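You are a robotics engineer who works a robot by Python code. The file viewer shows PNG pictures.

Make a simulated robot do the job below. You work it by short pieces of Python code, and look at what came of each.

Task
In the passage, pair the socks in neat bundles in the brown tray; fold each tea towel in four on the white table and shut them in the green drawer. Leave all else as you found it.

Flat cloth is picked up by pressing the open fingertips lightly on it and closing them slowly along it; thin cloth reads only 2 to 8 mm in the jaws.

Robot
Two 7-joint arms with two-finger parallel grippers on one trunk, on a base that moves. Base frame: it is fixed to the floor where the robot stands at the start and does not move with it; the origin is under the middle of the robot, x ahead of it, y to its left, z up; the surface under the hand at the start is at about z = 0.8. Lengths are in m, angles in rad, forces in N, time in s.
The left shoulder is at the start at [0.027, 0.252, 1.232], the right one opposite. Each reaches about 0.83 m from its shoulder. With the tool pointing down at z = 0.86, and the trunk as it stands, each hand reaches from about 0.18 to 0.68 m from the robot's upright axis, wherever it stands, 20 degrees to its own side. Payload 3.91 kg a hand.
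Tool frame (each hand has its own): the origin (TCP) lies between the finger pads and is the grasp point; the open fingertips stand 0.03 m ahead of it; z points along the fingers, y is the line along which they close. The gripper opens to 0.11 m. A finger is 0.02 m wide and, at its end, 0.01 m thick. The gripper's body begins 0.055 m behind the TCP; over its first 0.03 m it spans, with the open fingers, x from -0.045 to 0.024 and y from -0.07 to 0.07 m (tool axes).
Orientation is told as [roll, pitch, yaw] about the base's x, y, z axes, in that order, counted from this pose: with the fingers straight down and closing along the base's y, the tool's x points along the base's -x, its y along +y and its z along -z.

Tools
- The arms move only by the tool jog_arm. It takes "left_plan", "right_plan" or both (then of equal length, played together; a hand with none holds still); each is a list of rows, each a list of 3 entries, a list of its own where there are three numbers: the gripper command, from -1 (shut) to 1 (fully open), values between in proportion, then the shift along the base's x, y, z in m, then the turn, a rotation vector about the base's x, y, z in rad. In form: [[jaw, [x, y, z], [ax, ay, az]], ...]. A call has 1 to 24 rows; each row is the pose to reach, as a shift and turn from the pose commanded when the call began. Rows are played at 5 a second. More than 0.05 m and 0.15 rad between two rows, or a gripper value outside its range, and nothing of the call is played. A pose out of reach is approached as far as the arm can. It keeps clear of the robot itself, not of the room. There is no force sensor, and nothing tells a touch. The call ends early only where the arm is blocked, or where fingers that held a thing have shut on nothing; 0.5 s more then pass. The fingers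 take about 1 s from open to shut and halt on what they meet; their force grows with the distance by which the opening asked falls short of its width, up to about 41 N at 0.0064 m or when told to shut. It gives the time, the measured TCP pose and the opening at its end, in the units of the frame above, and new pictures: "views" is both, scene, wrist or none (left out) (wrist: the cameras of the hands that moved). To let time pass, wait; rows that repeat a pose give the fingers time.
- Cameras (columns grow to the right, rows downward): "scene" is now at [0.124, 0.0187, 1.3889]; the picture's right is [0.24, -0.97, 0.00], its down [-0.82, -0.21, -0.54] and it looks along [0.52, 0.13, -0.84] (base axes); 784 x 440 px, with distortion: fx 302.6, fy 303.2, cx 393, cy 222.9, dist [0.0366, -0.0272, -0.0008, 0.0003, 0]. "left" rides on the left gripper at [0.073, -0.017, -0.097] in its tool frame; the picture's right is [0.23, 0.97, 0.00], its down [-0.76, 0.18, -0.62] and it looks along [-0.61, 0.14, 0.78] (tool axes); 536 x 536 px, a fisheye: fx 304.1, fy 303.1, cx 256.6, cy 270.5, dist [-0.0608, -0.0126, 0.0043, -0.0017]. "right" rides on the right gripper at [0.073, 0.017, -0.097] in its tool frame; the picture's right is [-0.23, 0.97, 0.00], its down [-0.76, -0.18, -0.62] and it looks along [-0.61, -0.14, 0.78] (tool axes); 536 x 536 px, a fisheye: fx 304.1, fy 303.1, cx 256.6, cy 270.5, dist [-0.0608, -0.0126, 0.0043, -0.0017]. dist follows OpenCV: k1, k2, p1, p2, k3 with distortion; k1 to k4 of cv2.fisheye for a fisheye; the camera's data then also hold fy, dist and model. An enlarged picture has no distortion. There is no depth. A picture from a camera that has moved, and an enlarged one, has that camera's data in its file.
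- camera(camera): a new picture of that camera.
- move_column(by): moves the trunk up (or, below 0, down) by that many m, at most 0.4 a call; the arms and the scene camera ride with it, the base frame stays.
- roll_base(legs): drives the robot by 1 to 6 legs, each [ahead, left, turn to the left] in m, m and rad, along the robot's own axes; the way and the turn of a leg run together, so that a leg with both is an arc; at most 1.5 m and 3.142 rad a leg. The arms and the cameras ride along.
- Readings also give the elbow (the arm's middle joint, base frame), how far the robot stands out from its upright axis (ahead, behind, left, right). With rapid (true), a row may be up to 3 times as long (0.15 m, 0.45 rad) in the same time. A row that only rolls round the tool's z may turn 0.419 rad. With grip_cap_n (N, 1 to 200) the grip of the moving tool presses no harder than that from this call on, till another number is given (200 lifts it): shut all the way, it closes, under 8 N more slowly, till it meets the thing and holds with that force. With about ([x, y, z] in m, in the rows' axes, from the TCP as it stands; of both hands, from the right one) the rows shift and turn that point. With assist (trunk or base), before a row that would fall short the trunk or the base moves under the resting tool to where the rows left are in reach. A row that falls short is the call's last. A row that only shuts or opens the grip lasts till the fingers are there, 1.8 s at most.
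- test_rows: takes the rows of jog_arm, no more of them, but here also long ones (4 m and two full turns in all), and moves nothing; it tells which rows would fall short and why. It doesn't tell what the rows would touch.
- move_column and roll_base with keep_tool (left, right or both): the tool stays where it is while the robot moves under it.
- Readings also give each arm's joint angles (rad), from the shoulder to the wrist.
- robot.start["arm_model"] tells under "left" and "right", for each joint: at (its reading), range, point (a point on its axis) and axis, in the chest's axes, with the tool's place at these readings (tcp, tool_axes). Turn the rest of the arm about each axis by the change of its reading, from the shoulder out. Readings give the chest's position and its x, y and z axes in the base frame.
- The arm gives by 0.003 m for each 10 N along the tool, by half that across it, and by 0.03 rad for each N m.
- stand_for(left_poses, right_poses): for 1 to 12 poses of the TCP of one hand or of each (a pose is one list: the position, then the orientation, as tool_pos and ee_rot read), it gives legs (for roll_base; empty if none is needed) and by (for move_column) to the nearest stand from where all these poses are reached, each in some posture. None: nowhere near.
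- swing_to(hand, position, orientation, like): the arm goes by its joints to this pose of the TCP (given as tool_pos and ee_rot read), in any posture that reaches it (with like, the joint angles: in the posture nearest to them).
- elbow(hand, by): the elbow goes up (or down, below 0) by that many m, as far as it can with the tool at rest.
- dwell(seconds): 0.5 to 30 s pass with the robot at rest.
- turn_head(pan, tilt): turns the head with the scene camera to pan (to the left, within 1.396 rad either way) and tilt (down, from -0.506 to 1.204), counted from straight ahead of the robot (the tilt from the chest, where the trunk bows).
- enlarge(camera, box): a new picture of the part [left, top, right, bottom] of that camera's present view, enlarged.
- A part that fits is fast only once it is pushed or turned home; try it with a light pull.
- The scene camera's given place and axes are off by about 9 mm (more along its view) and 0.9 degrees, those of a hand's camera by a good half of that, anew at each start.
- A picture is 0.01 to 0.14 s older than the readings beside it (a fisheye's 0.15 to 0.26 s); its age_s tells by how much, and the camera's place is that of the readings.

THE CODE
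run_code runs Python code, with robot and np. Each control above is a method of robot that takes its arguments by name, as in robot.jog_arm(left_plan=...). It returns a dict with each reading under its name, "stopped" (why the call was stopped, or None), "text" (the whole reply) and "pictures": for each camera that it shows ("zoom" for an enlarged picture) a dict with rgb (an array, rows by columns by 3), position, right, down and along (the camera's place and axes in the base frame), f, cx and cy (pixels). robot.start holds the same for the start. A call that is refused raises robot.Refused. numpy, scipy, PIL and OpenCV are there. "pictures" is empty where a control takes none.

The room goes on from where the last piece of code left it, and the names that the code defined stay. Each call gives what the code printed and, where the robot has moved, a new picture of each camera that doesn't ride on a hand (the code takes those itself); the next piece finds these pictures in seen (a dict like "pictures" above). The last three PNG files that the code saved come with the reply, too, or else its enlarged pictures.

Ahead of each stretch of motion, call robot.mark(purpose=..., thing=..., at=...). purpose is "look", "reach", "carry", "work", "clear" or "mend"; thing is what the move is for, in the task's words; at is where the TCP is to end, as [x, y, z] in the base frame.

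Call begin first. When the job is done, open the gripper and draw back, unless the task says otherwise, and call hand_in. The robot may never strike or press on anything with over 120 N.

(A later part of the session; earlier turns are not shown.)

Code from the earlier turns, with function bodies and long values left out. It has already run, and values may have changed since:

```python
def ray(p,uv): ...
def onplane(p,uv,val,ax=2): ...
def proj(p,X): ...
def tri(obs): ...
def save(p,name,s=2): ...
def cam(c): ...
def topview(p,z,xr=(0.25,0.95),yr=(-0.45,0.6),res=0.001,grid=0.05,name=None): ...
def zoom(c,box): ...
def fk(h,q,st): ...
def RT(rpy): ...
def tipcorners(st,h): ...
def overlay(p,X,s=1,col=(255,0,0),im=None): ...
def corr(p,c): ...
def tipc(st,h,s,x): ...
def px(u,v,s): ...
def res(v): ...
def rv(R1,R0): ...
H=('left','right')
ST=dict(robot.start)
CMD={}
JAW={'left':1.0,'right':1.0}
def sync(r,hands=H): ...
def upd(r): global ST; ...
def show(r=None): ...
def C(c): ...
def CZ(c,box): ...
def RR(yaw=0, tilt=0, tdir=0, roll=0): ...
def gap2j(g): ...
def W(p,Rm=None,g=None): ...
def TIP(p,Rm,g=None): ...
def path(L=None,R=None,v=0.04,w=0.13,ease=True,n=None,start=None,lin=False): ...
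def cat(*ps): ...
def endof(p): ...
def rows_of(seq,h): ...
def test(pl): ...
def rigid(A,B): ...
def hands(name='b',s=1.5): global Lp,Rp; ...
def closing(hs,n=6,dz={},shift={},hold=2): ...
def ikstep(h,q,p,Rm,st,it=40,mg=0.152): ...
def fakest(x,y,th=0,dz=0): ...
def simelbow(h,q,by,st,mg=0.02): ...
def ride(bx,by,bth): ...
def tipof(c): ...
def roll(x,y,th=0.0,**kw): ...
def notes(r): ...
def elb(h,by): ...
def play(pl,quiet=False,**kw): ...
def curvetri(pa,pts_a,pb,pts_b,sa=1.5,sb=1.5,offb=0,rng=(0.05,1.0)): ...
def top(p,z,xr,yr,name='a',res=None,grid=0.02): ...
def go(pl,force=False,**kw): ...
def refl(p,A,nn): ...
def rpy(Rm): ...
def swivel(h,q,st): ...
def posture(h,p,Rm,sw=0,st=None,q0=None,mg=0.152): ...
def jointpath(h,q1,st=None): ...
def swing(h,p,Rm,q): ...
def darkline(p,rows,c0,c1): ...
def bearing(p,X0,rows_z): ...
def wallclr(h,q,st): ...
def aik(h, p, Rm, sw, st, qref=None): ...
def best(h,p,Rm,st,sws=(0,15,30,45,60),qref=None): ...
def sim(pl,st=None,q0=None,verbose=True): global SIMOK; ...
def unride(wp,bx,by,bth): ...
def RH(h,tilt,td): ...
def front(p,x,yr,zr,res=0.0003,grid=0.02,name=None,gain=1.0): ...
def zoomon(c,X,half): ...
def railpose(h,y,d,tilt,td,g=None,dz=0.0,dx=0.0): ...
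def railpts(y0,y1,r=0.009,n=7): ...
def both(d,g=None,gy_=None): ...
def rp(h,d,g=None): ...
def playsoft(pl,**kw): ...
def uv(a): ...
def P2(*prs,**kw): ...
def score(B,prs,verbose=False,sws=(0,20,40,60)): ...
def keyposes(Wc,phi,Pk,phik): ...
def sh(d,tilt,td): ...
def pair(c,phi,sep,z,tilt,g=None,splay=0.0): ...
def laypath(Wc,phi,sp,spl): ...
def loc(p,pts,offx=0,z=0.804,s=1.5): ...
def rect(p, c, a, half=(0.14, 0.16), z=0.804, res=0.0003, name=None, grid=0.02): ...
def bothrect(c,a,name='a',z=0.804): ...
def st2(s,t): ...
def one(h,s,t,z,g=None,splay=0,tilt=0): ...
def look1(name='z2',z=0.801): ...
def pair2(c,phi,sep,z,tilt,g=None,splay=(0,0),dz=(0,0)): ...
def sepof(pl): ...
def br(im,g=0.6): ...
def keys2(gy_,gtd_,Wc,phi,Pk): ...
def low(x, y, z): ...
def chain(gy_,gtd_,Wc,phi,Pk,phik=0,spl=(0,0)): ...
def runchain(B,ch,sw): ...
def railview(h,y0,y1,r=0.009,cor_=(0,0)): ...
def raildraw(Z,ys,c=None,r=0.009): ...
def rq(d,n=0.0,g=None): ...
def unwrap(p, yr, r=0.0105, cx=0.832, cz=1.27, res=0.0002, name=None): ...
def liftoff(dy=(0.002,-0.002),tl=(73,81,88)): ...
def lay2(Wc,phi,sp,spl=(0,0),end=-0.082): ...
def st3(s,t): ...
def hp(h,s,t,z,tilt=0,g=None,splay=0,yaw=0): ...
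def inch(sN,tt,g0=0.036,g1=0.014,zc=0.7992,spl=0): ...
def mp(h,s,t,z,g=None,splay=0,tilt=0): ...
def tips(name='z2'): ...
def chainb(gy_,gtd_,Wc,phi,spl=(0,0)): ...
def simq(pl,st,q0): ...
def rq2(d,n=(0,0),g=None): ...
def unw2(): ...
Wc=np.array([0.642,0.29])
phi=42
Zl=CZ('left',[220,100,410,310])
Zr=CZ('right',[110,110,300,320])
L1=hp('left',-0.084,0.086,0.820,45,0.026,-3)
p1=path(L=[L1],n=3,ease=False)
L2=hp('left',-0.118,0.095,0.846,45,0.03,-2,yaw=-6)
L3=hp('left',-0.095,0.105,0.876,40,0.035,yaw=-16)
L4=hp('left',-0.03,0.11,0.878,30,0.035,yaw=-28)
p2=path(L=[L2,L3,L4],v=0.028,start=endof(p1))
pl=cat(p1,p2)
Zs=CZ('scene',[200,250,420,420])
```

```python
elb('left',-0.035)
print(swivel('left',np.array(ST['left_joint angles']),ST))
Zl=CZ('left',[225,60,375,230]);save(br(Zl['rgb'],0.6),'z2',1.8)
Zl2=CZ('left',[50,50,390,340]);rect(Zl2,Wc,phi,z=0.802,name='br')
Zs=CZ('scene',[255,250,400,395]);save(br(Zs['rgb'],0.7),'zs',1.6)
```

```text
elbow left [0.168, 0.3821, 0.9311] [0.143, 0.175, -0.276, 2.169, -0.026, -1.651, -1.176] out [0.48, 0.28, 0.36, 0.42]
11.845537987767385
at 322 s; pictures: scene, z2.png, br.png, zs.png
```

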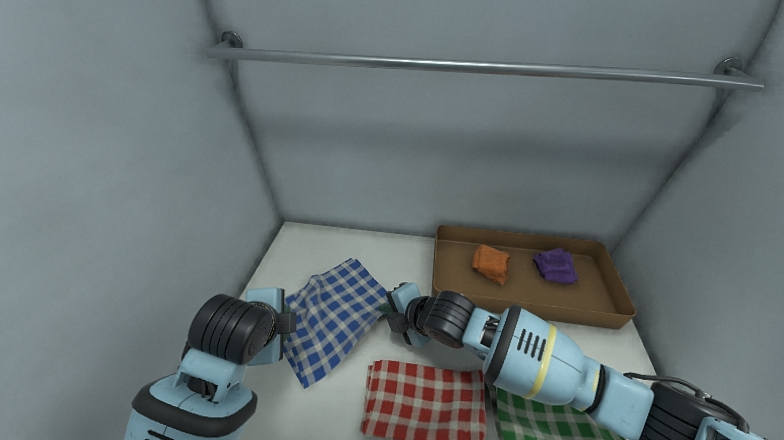

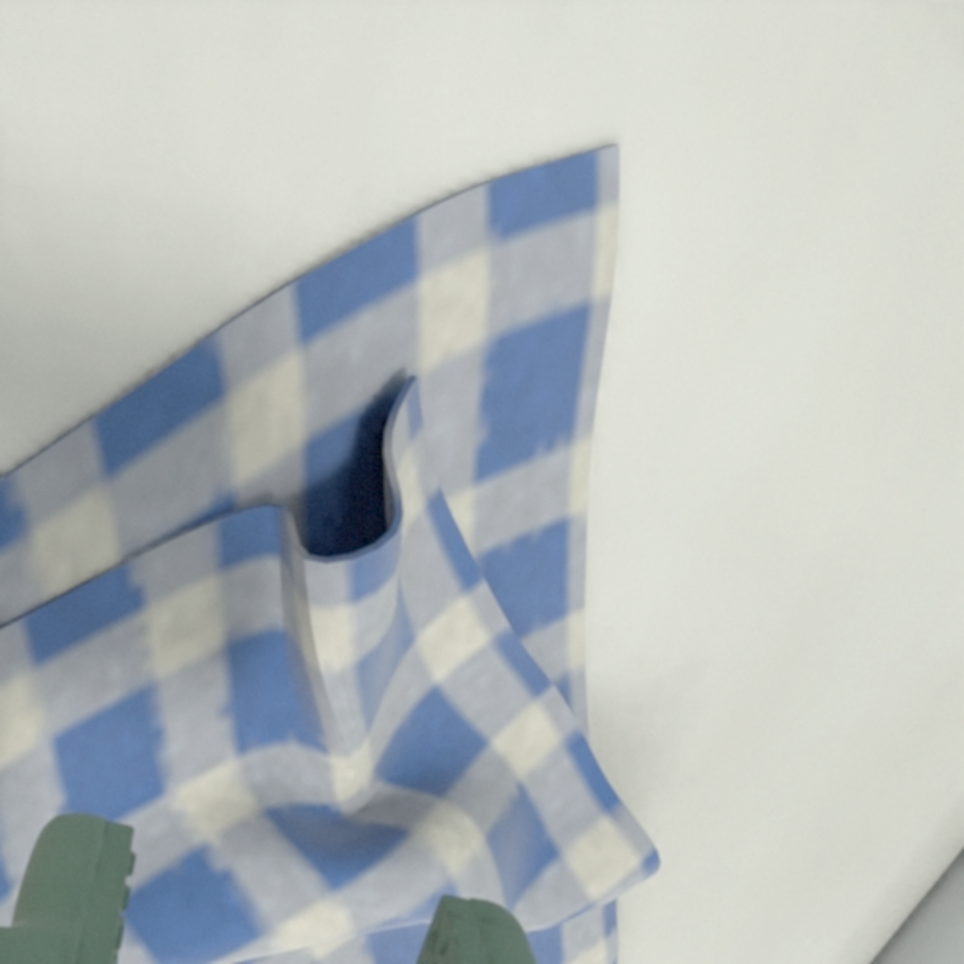

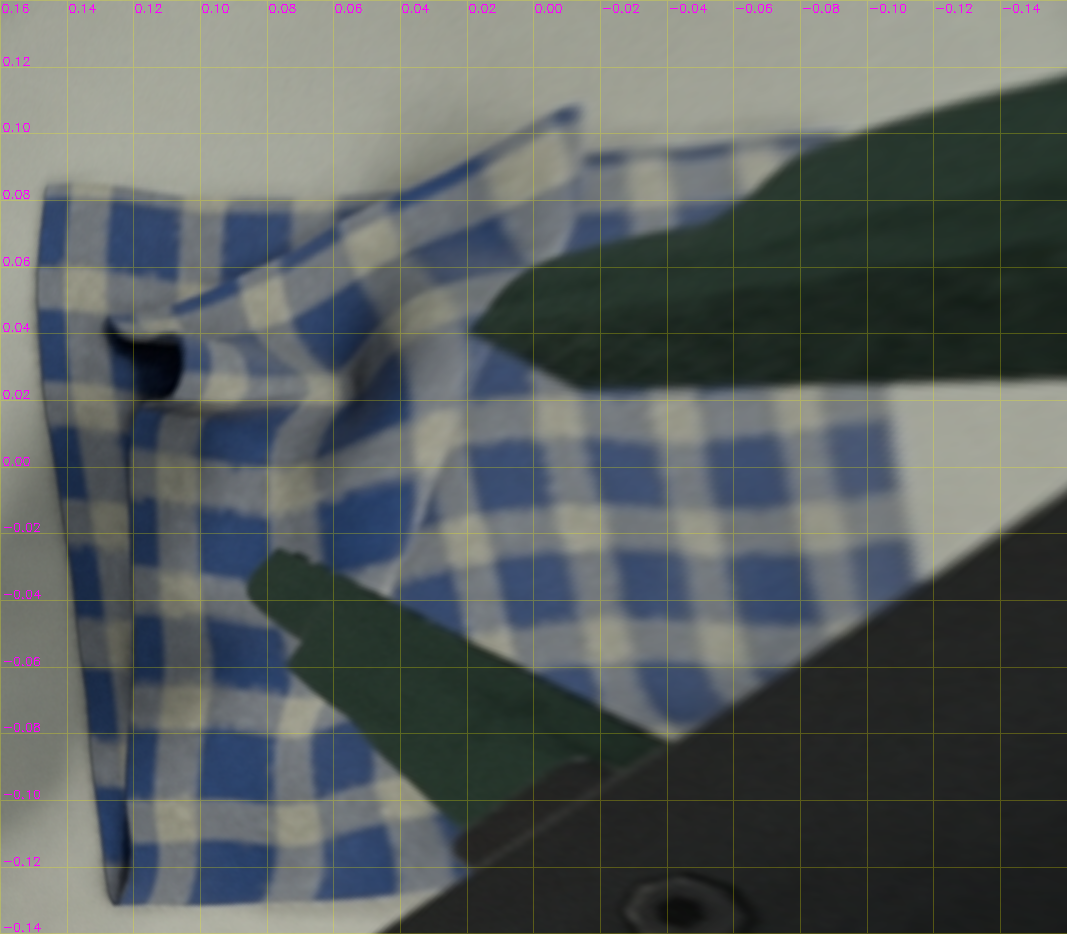

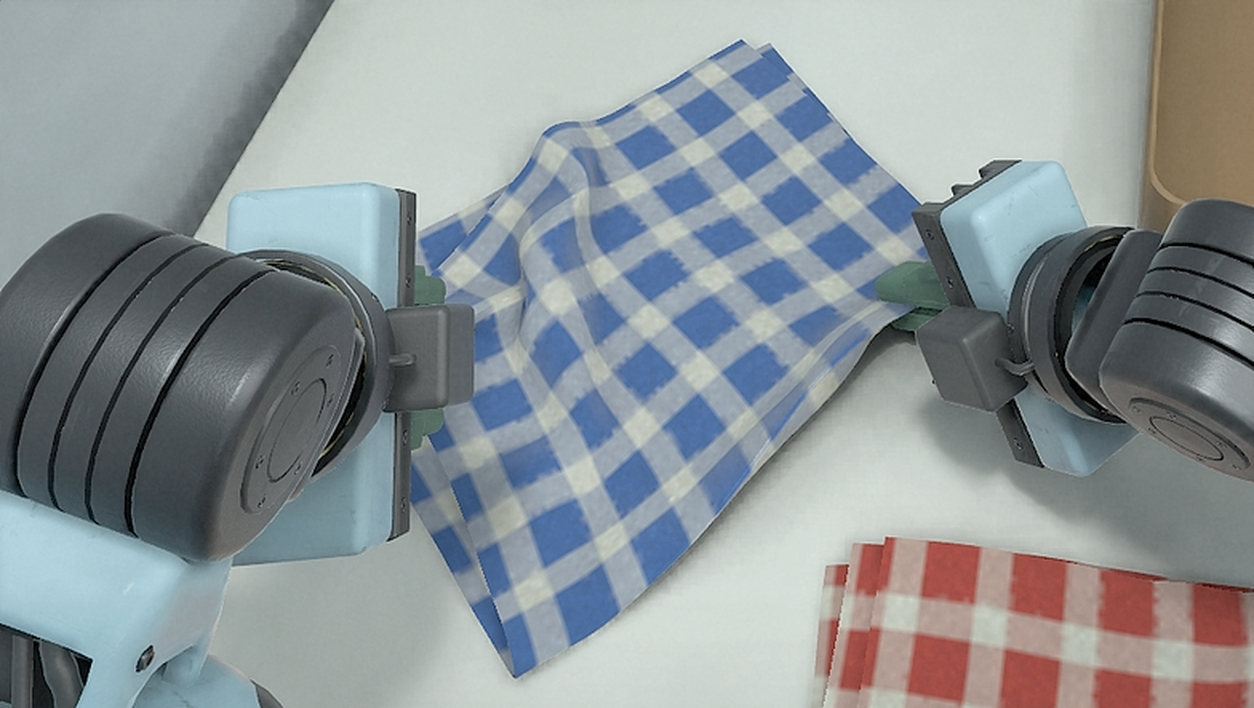

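```python
R1=hp('right',-0.084,-0.086,0.820,45,0.026,10)
R2=hp('right',-0.116,-0.097,0.848,43,0.03,8)
R3=hp('right',-0.128,-0.115,0.872,34,0.035,4,yaw=-10)
sN,tt,g0=-0.060,-0.014,0.044
La=hp('left',-0.028,0.10,0.872,28,0.038,yaw=-26);Lb=hp('left',-0.03,0.05,0.86,17,0.042,yaw=-15);Lc=hp('left',sN+g0/2,tt,0.832,2,g0)
p1=path(R=[R1],n=3,ease=False);p1['left']=[(CMD['left'][0],CMD['left'][1],JAW['left'])]*3
p2=path(L=[La,Lb,Lc],R=[R2,R3,R3],v=0.028,start=endof(p1))
p3=path(L=[hp('left',sN+g0/2,tt,0.80,0,g0),hp('left',sN-0.015,tt,0.80,0,g0)],R=[R3,R3],start=endof(p2))
q0={h:np.array(ST[h+'_joint angles']) for h in H}
for p_ in (p1,p2,p3):
    q0,info=simq(p_,ST,q0);print('L',*info['left'],' R',*info['right'])
pl=cat(p1,p2);print(sepof(pl))
print(robot.test_rows(**{h+'_plan':rows_of(s[-24:],h) for h,s in cat(pl,p3).items()})['text'][:300])
```

```text
L clr 0.082 elb 0.082 err 0.0000 q4 2.17-2.17 q6 -1.65 body 0.29 sw 12  R clr 0.084 elb 0.084 err 0.0000 q4 1.61-1.63 q6 -0.78 body 0.55 sw 52
L clr 0.084 elb 0.084 err 0.0007 q4 1.42-2.15 q6 -1.86 body -0.19 sw -16  R clr 0.057 elb 0.057 err 0.0000 q4 1.70-1.89 q6 -1.30 body 0.58 sw 49
L clr 0.148 elb 0.195 err 0.0001 q4 1.35-1.43 q6 -1.83 body -0.13 sw -10  R clr 0.076 elb 0.076 err 0.0000 q4 1.88-1.88 q6 -1.30 body 0.58 sw 49
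[0.2122 0.2118 0.2114 0.2144 0.217  0.2129 0.1987 0.1809 0.1632 0.1474
 0.1411]
every row is in reach
at 322 s; pictures: scene
```

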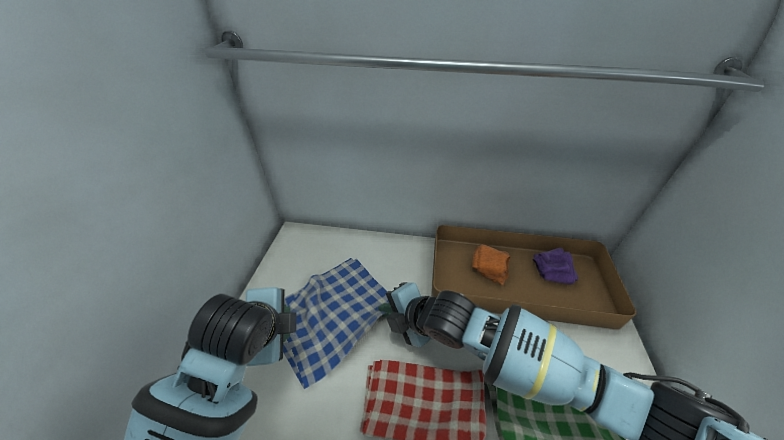

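```python
robot.mark(purpose='mend',thing='blue tea towel',at=[float(x) for x in Lc[0]])
go(pl)
hands('h')
Zs=CZ('scene',[200,250,420,420]);rect(Zs,Wc,phi,z=0.802,name='br')
Zl2=CZ('left',[50,50,450,340]);rect(Zl2,Wc,phi,z=0.802,name='br2')
```

```text
sim right n 11 wall clr 0.057 @ 4 elb y -0.267 -0.238 zmin 1.0 maxerr 0.0 q2min 0.38 q [ 0.74  0.41 -1.08  1.88  0.4  -1.3  -0.84]
 sim left n 11 wall clr 0.082 @ 0 elb y 0.247 0.381 zmin 0.931 maxerr 0.0007 q2min -0.32 q [ 0.56 -0.32 -0.07  1.42 -0.29 -1.85 -0.88]
t 324.6 stopped None base [0.1787, 0.0771, 0.155] out [0.52, 0.28, 0.32, 0.43] chest [0.1609, 0.0753, 1.262]
  left [0.6214, 0.2532, 0.8617] [0.037, -0.001, -0.834] gap 0.0419 elb [0.3189, 0.2889, 0.979] q [0.578, -0.175, -0.251, 1.421, -0.073, -1.88, -0.712]
  right [0.6095, 0.1081, 0.8971] [-0.595, -0.059, 2.168] gap 0.0353 elb [0.4281, -0.2481, 1.0099] q [0.735, 0.414, -1.079, 1.883, 0.398, -1.299, -0.833]
   err right [-0.0012 -0.0001  0.0003] [ 0.001  0.    -0.   ]
   err left [-0.001  -0.0003 -0.0003] [ 0.001 -0.002  0.004]
at 325 s; pictures: scene, h.png, br.png, br2.png
```

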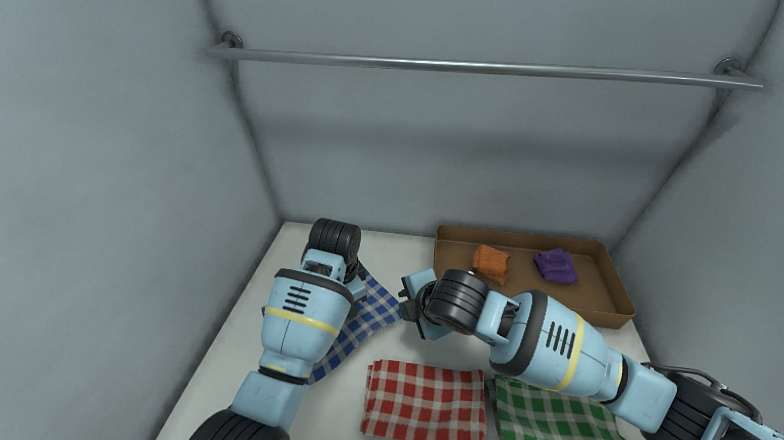

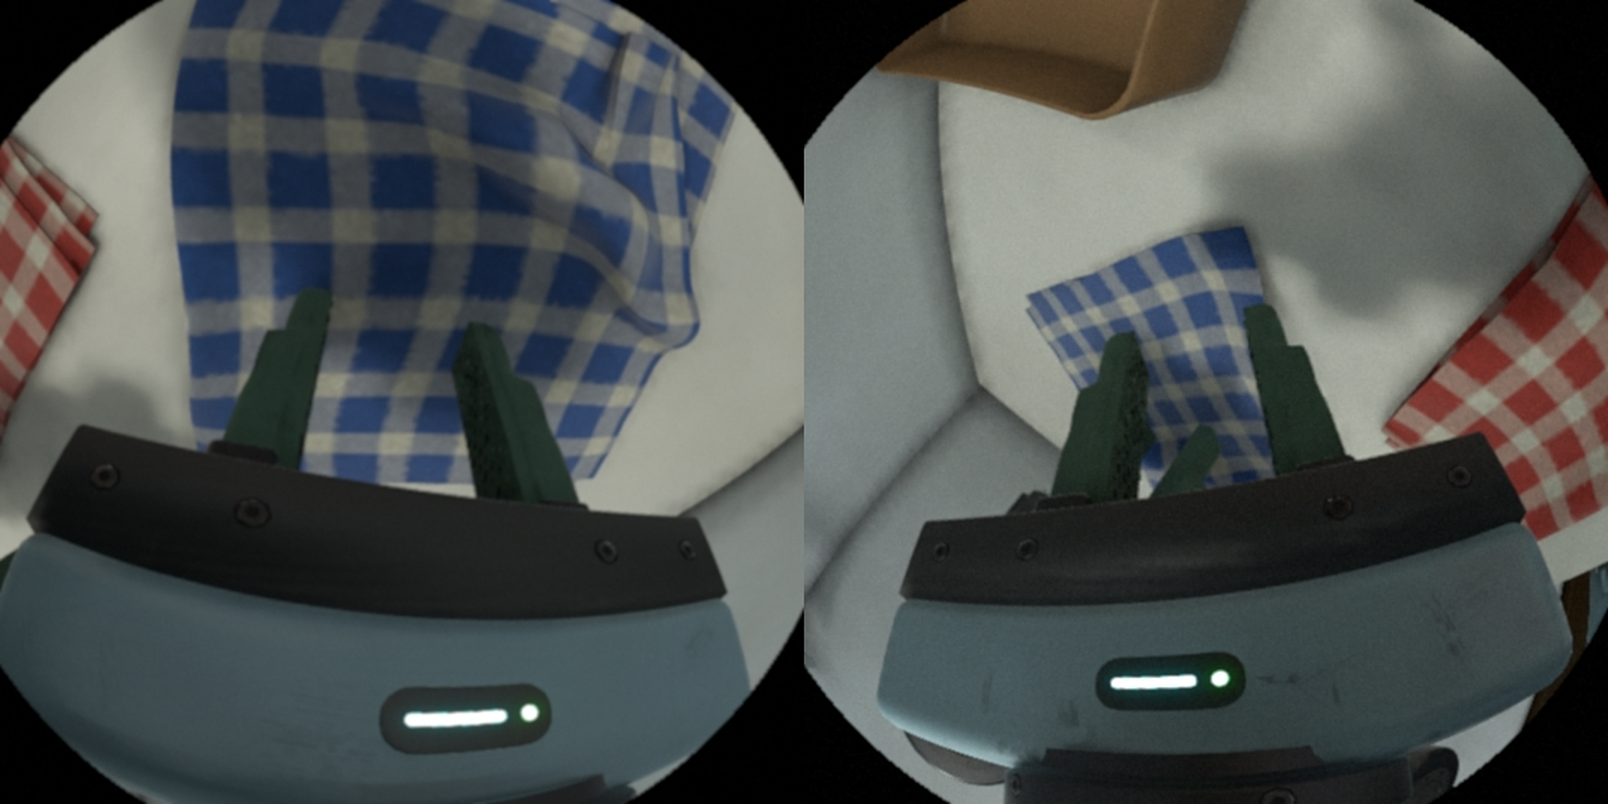

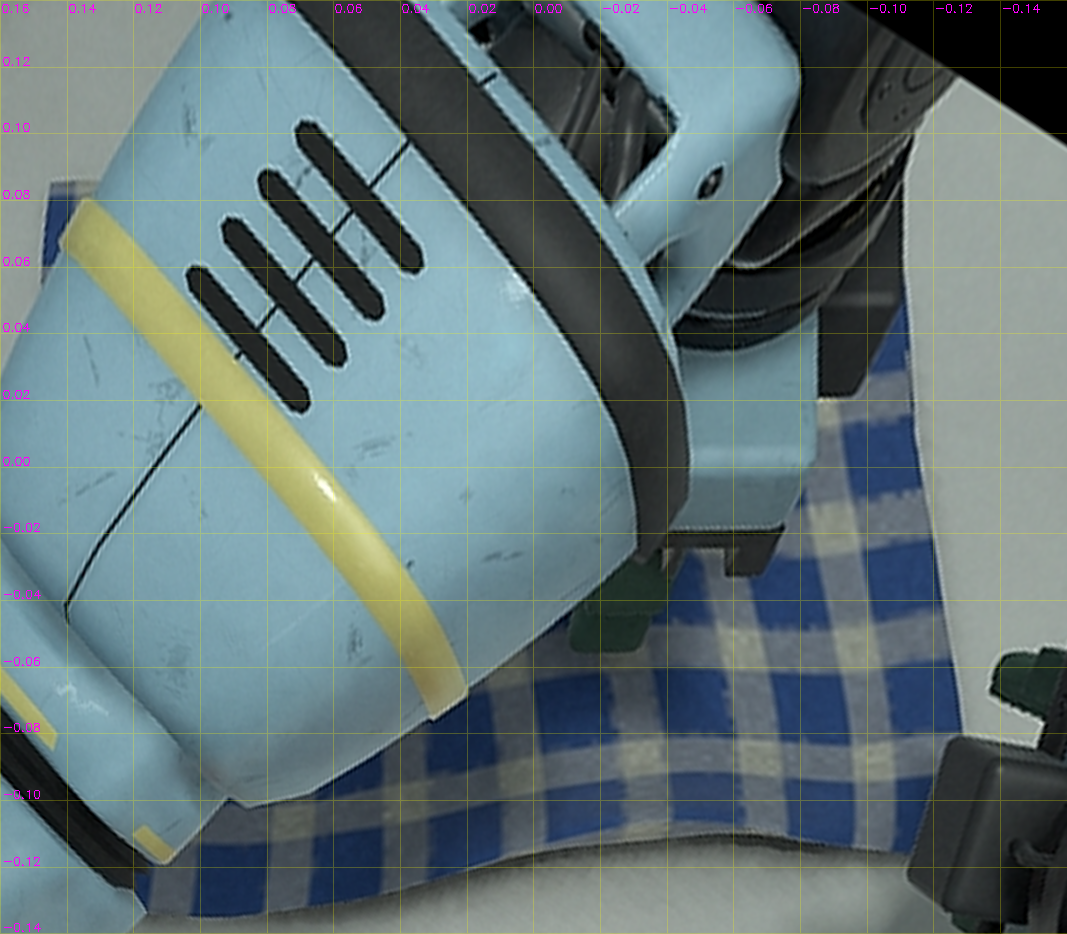

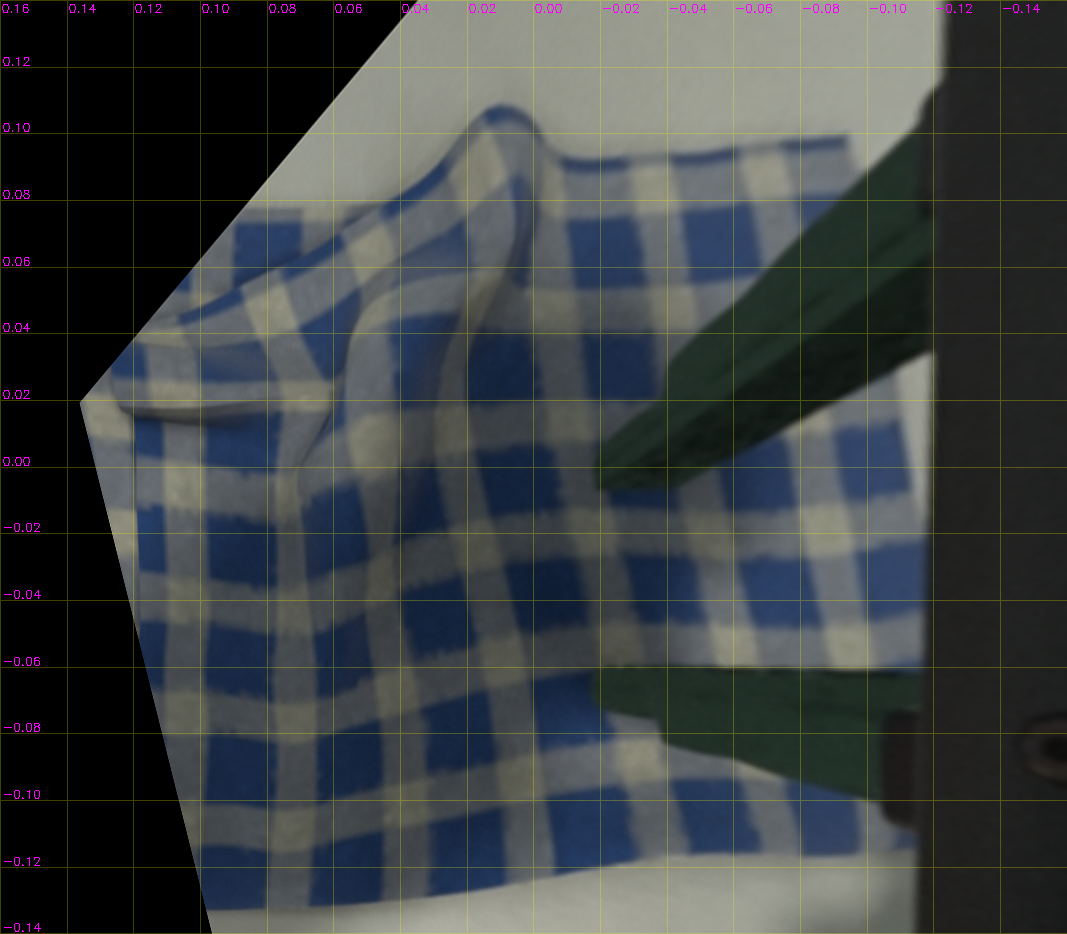

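```python
tt=-0.022;zc=0.801
p1=path(L=[hp('left',sN+g0/2,tt,0.815,0,g0),hp('left',sN+g0/2,tt,zc,0,g0)],v=0.015)
p1['left'].append(p1['left'][-1])
for g in np.linspace(g0,0.014,7)[1:]:
    w=hp('left',sN+g/2,tt,zc,0);p1['left'].append((w[0],w[1],gap2j(g)))
robot.mark(purpose='mend',thing='blue tea towel',at=[float(x) for x in w[0]])
go(p1)
def leftrect(name='br2',z=0.802):
    Zl2=CZ('left',[50,10,500,340]);rect(Zl2,Wc,phi,z=z,name=name)
leftrect();hands('h')
```

```text
sim left n 11 wall clr 0.148 @ 0 elb y 0.266 0.27 zmin 0.979 maxerr 0.0002 q2min -0.25 q [ 0.55 -0.25 -0.18  1.34 -0.15 -1.8  -0.76]
t 327.0 stopped None base [0.1787, 0.0771, 0.155] out [0.52, 0.28, 0.32, 0.43] chest [0.1614, 0.0754, 1.2617]
  left [0.6167, 0.2391, 0.8325] [0.005, -0.003, -0.834] gap 0.0126 elb [0.314, 0.288, 0.9761] q [0.564, -0.175, -0.279, 1.351, -0.037, -1.813, -0.675]
  right [0.6096, 0.1082, 0.8974] [-0.595, -0.059, 2.168] gap 0.0353 elb [0.4281, -0.248, 1.0091] q [0.738, 0.414, -1.077, 1.887, 0.396, -1.3, -0.833]
   err left [-0.0006  0.0009  0.0015] [ 0.001 -0.006  0.004]
at 327 s; pictures: scene, br2.png, h.png
```

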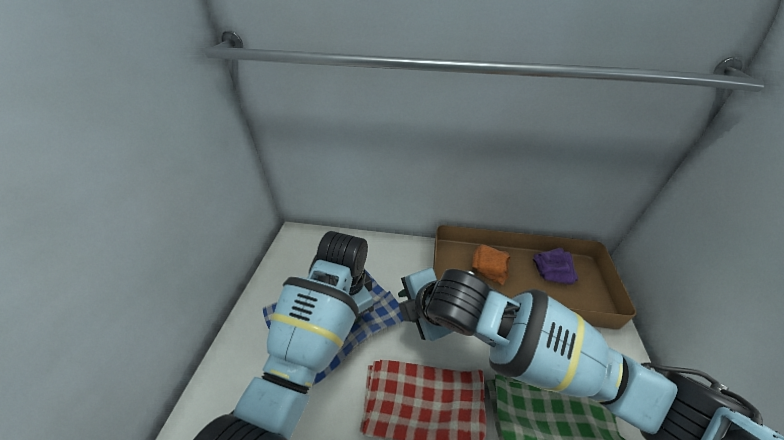

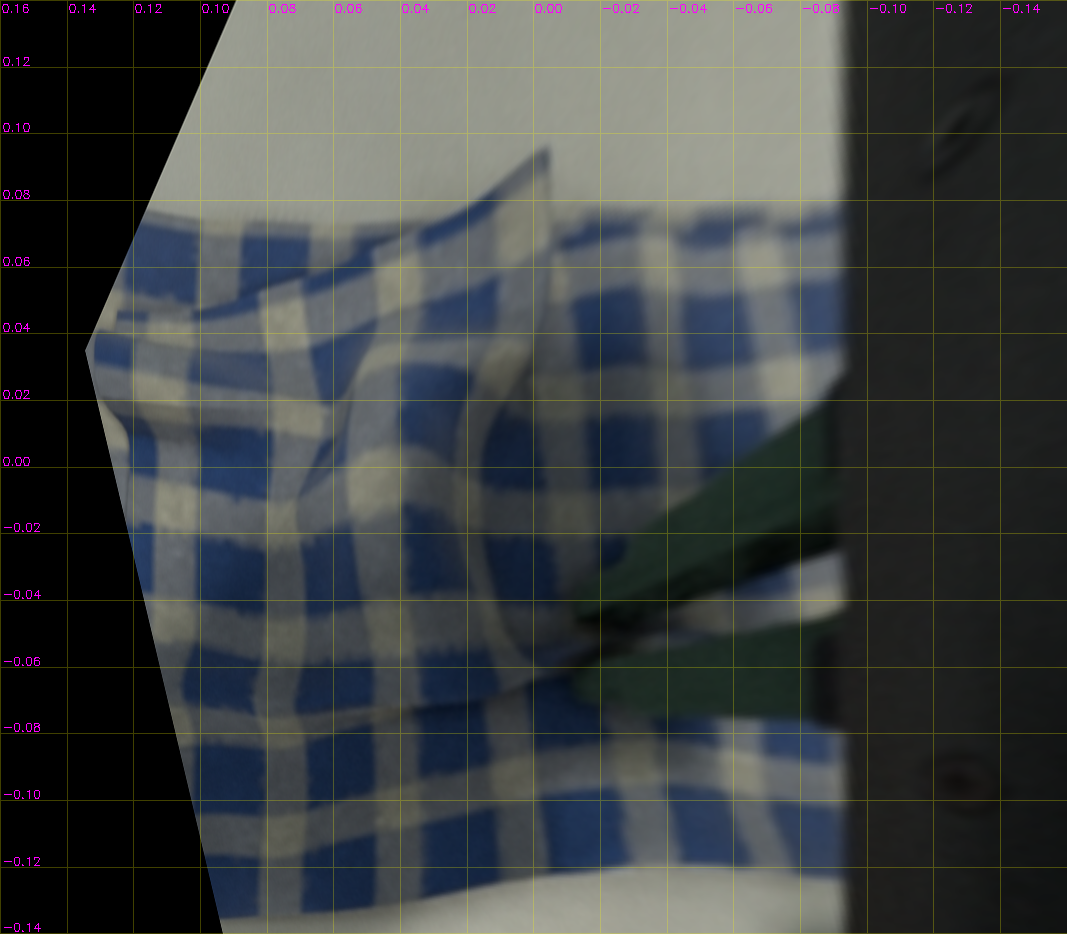

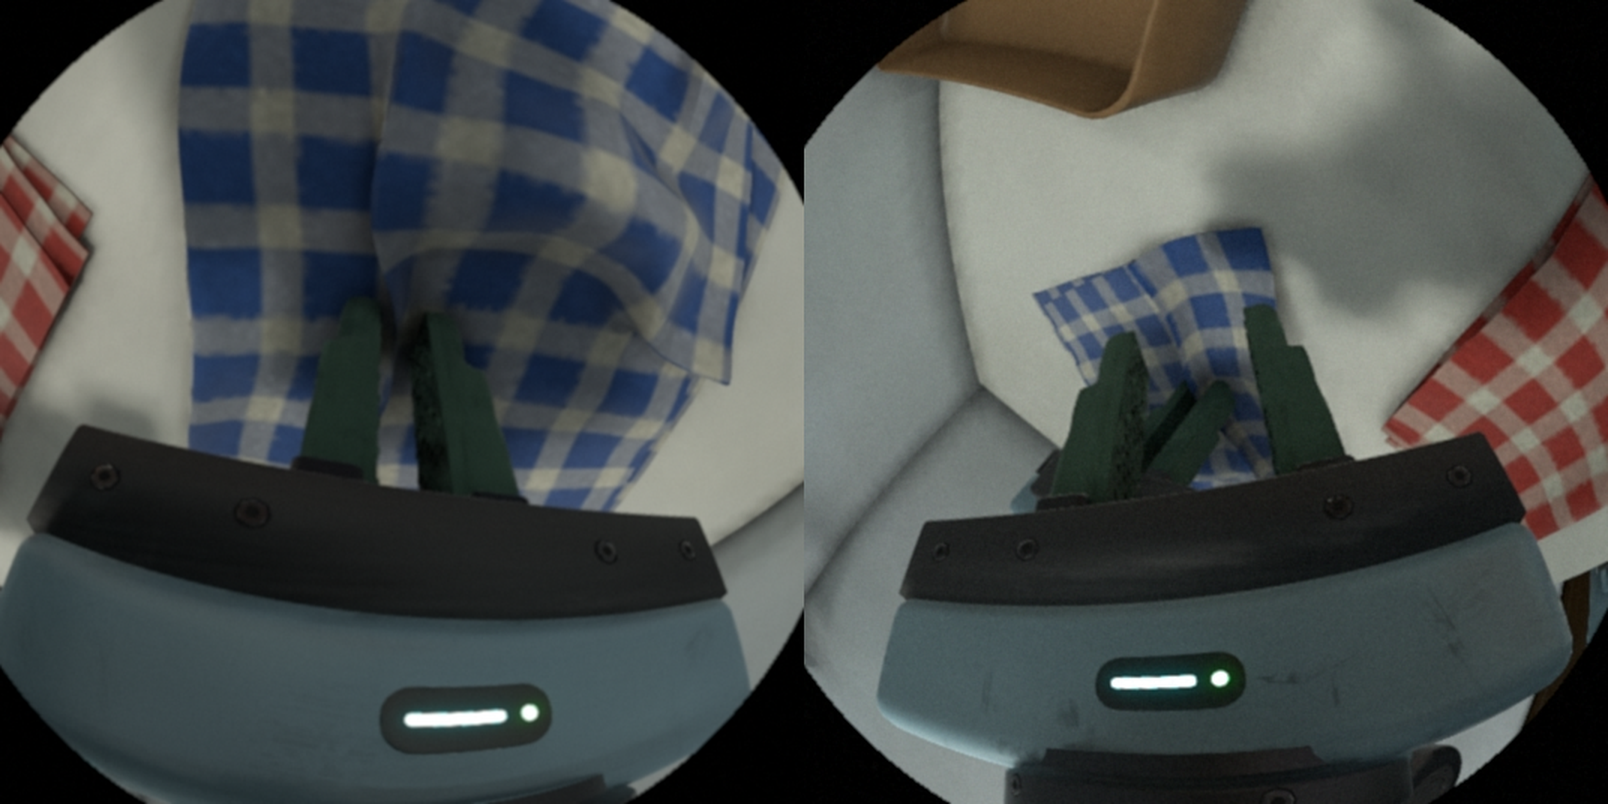

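```python
pl={'left':[]}
for g in (0.010,0.0065):
    w=hp('left',sN+g/2,tt,zc,0);pl['left'].append((w[0],w[1],gap2j(g+0.001)))
sF=sN+0.0065
for g in np.linspace(0.0065,0.042,7)[1:]:
    w=hp('left',sF-g/2,tt,zc,0);pl['left'].append((w[0],w[1],gap2j(g)))
go(pl)
leftrect();hands('h')
```

```text
sim left n 8 wall clr 0.148 @ 0 elb y 0.28 0.287 zmin 0.97 maxerr 0.0 q2min -0.19 q [ 0.52 -0.19 -0.3   1.4  -0.05 -1.83 -0.66]
t 329.0 stopped None base [0.1787, 0.0771, 0.155] out [0.5, 0.28, 0.32, 0.43] chest [0.1613, 0.0755, 1.2618]
  left [0.6006, 0.2238, 0.8328] [0.005, -0.002, -0.834] gap 0.0416 elb [0.304, 0.2922, 0.969] q [0.529, -0.152, -0.353, 1.41, 0.002, -1.838, -0.607]
  right [0.6096, 0.1083, 0.8971] [-0.595, -0.059, 2.168] gap 0.0353 elb [0.4281, -0.248, 1.0091] q [0.737, 0.414, -1.079, 1.885, 0.396, -1.299, -0.833]
   err left [-0.0008 -0.      0.0018] [ 0.002 -0.005  0.004]
at 329 s; pictures: scene, br2.png, h.png
```

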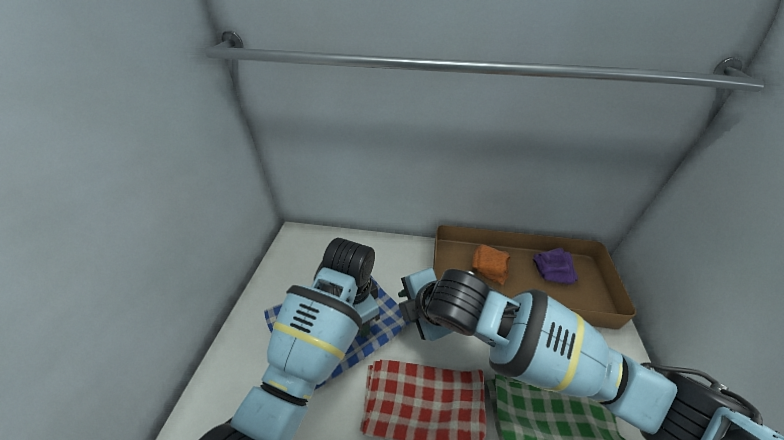

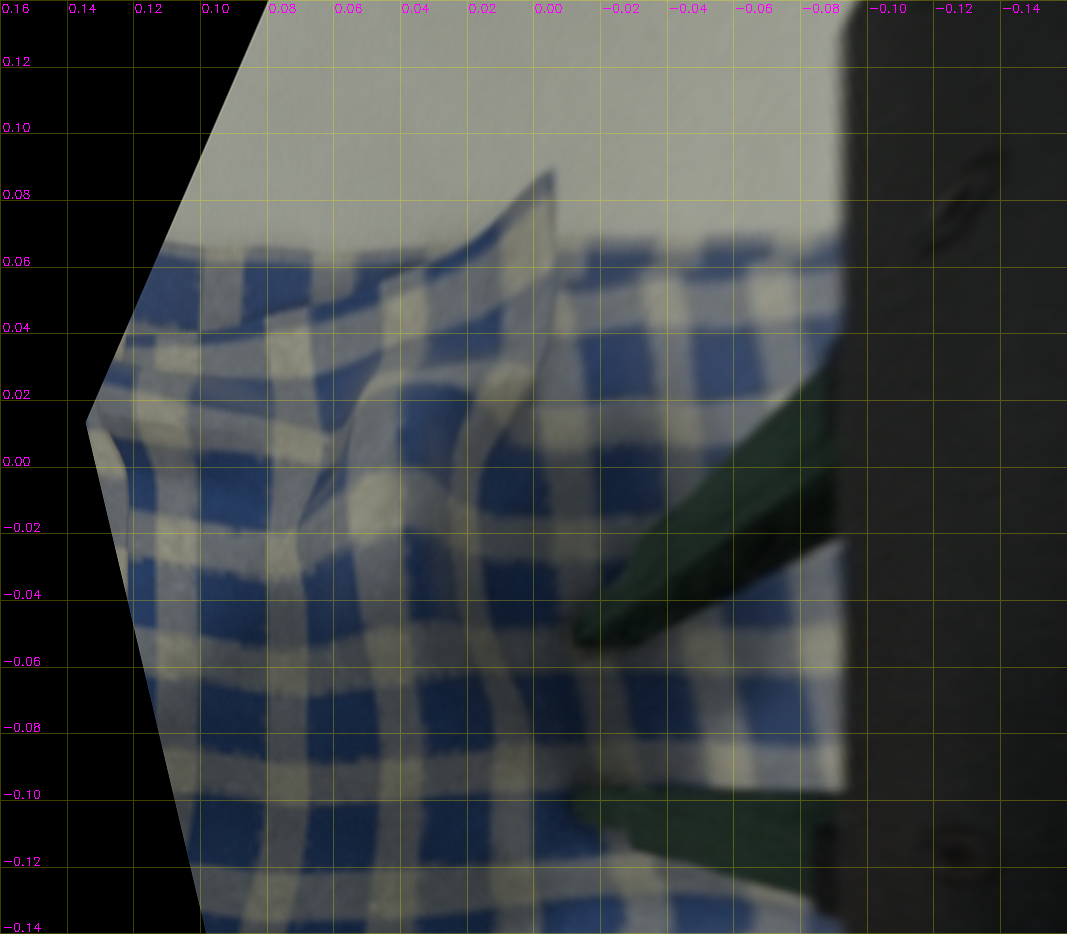

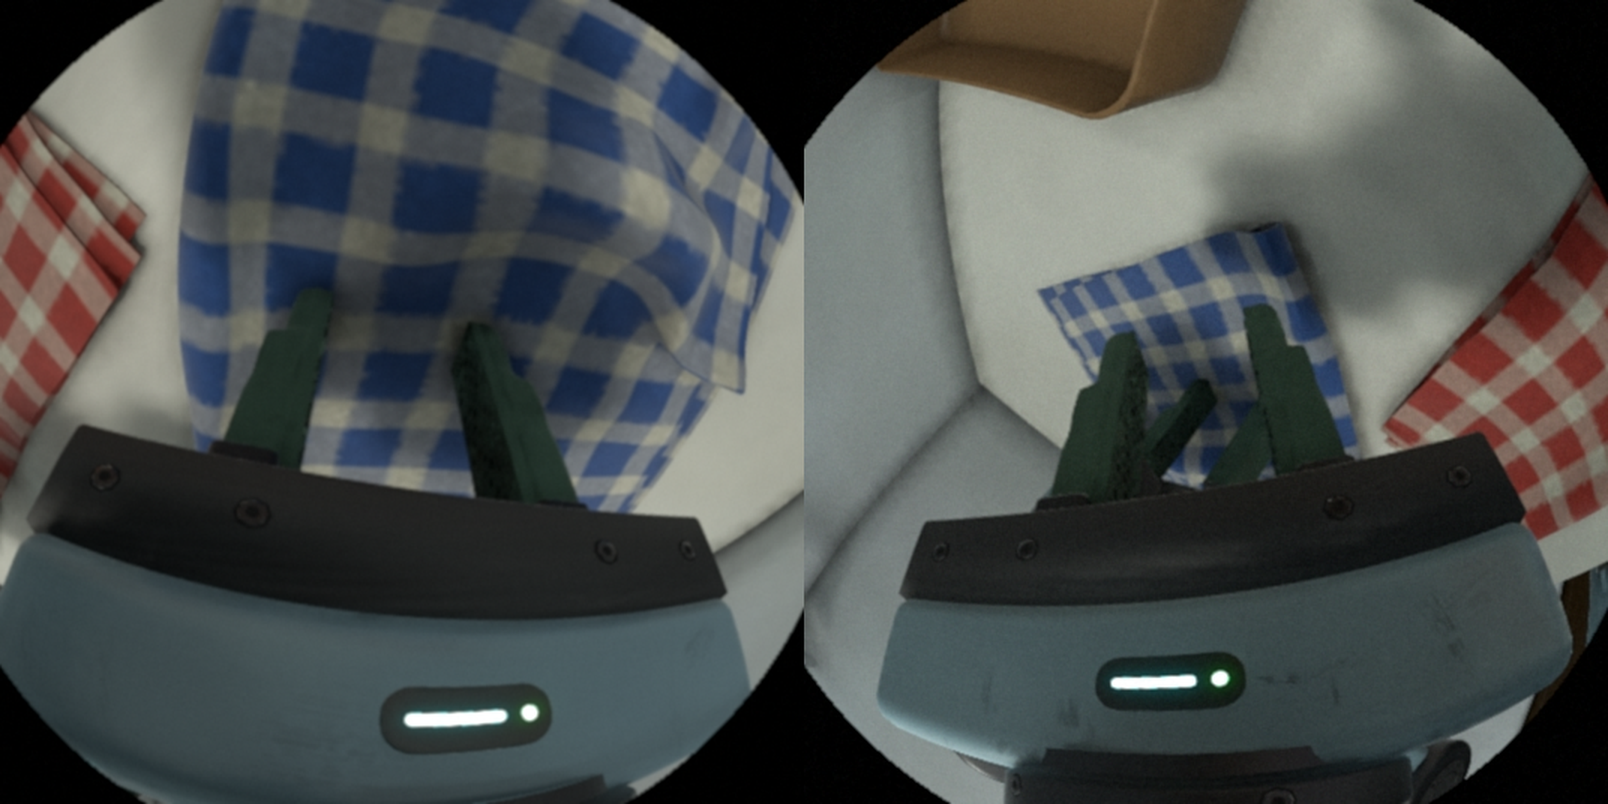

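```python
p2a=phi-85
hvL=mp('left',0.066,0.019,0.836,0.045,-2);hvR=mp('right',-0.136,0.002,0.836,0.045,2)
La=hp('left',-0.072,-0.022,0.822,0,0.042);Ra=hp('right',-0.13,-0.115,0.868,30,0.038,3,yaw=-14)
Lb=hp('left',-0.04,-0.012,0.846,4,0.044,yaw=-22);Rb=hp('right',-0.135,-0.10,0.862,22,0.04,2,yaw=-30)
Lc=hp('left',0.03,0.008,0.85,3,0.045,yaw=-58);Rc=hp('right',-0.14,-0.045,0.85,9,0.045,2,yaw=-60)
pl=path(L=[La,Lb,Lc,hvL],R=[Ra,Rb,Rc,hvR],v=0.03,w=0.13)
q0={h:np.array(ST[h+'_joint angles']) for h in H}
q0,info=simq(pl,ST,q0);print('L',*info['left'],' R',*info['right']);print(sepof(pl))
robot.mark(purpose='reach',thing='blue tea towel',at=[float(x) for x in hvL[0]])
go(pl)
Wc0=Wc.copy();phi0=phi
Wm=st3(-0.04,0.01);phm=phi+5
bothrect(Wm,phm,'br',z=0.802)
hands('h')
```

```text
L clr 0.016 elb 0.016 err 0.0001 q4 1.15-1.50 q6 -1.85 body 0.16 sw 49  R clr 0.086 elb 0.086 err 0.0002 q4 1.43-1.86 q6 -1.86 body 0.00 sw 19
[0.121  0.1178 0.1207 0.127  0.1339 0.1422 0.1521 0.1627 0.1728 0.1812
 0.1884 0.1949 0.2005 0.2027]
 sim left n 14 wall clr 0.016 @ 13 elb y 0.343 0.447 zmin 0.979 maxerr 0.0001 q2min 0.01 q [ 0.98  0.31 -0.87  1.15  0.75 -1.61 -1.91]
 sim right n 14 wall clr 0.086 @ 0 elb y -0.238 -0.069 zmin 0.989 maxerr 0.0002 q2min -0.15 q [ 0.66 -0.15 -0.87  1.43  0.32 -1.85  0.28]
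t 332.3 stopped None base [0.1787, 0.0771, 0.155] out [0.6, 0.28, 0.38, 0.32] chest [0.1611, 0.0753, 1.2619]
  left [0.6766, 0.3473, 0.8661] [0.001, 0.035, -2.319] gap 0.0448 elb [0.3718, 0.414, 1.0341] q [0.869, 0.201, -0.592, 1.161, 0.499, -1.709, -2.04]
  right [0.5383, 0.1996, 0.866] [-0.002, -0.033, 0.824] gap 0.0443 elb [0.385, -0.0669, 0.9879] q [0.646, -0.164, -0.855, 1.431, 0.293, -1.854, 0.257]
   err left [-0.001  -0.0002  0.0001] [-0.001 -0.001  0.002]
   err right [-0.0006 -0.0001  0.    ] [-0.003 -0.     0.004]
at 332 s; pictures: scene, br.png, h.png
```

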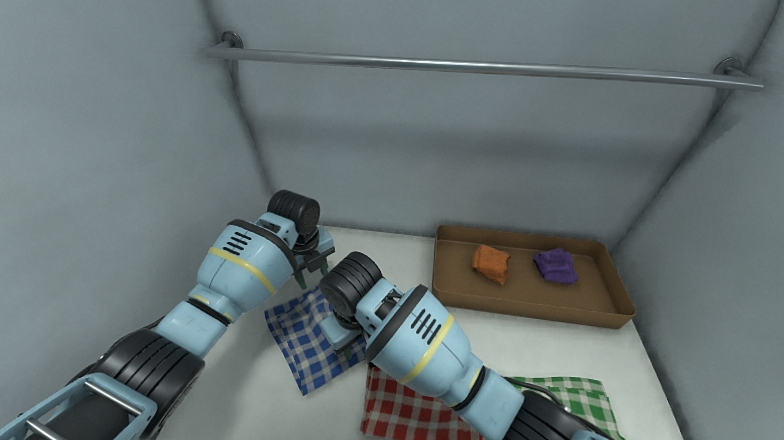

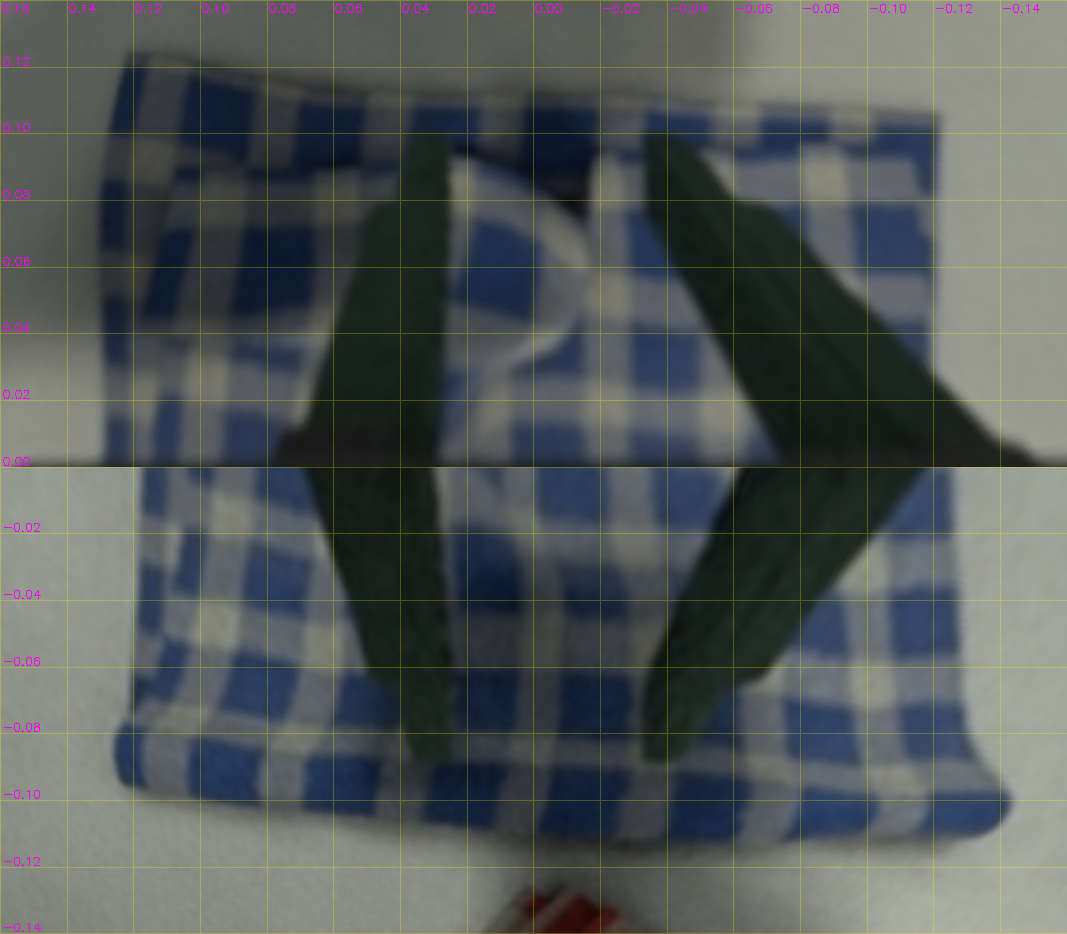

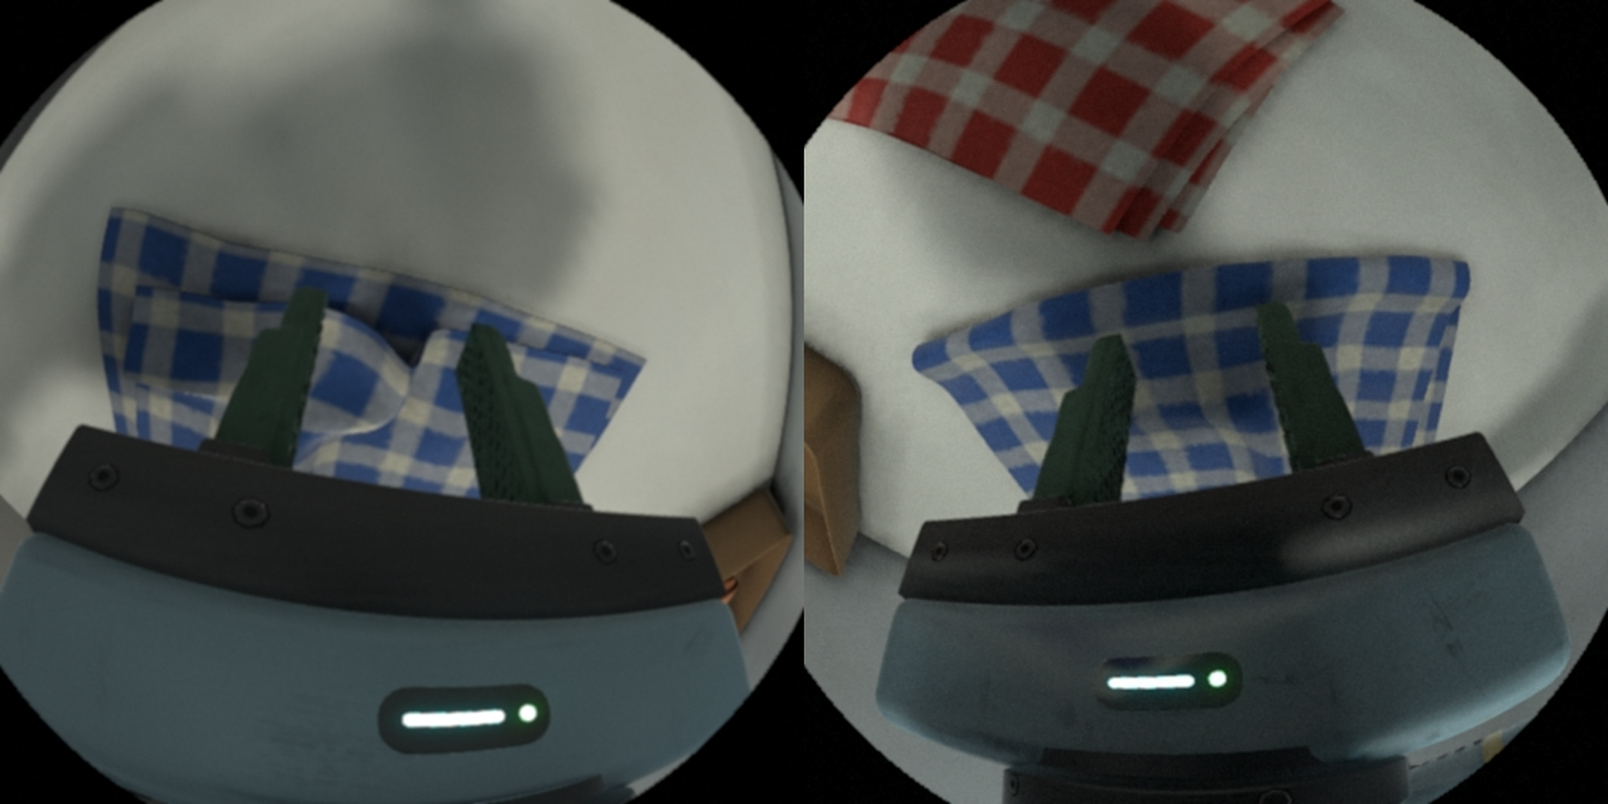

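```python
Wc=Wm.copy();phi=phm;p2a=phi-90
Ld=mp('left',0.1105,0.001,0.7997,0.043,-2);Rd=mp('right',-0.101,-0.006,0.799,0.045,2)
Lh=mp('left',0.1105,0.001,0.820,0.043,-2);Rh=mp('right',-0.101,-0.006,0.822,0.045,2)
robot.mark(purpose='reach',thing='blue tea towel',at=[float(x) for x in Ld[0]])
go(path(L=[Lh,Ld],R=[Rh,Rd],v=0.014))
bothrect(Wc,phi,'br',z=0.801)
tips()
```

```text
sim left n 4 wall clr 0.05 @ 0 elb y 0.407 0.413 zmin 1.032 maxerr 0.0001 q2min 0.18 q [ 0.86  0.18 -0.61  1.04  0.48 -1.6  -2.08]
 sim right n 4 wall clr 0.165 @ 0 elb y -0.076 -0.071 zmin 0.981 maxerr 0.0002 q2min -0.15 q [ 0.62 -0.14 -0.87  1.37  0.28 -1.75  0.24]
t 333.7 stopped None base [0.1787, 0.0771, 0.155] out [0.6, 0.28, 0.37, 0.32] chest [0.1603, 0.0754, 1.2622]
  left [0.6792, 0.3512, 0.8328] [-0.002, 0.033, -2.321] gap 0.0419 elb [0.3728, 0.4081, 1.0331] q [0.866, 0.182, -0.607, 1.042, 0.489, -1.606, -2.075]
  right [0.5393, 0.1923, 0.8309] [-0.003, -0.035, 0.824] gap 0.0443 elb [0.3779, -0.075, 0.9809] q [0.614, -0.14, -0.866, 1.372, 0.279, -1.758, 0.236]
   err left [-0.0003 -0.0002  0.0031] [-0.     0.003  0.   ]
   err right [-0.0011  0.0004  0.0019] [-0.002 -0.002  0.004]
at 334 s; pictures: scene, br.png, z2.png
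```

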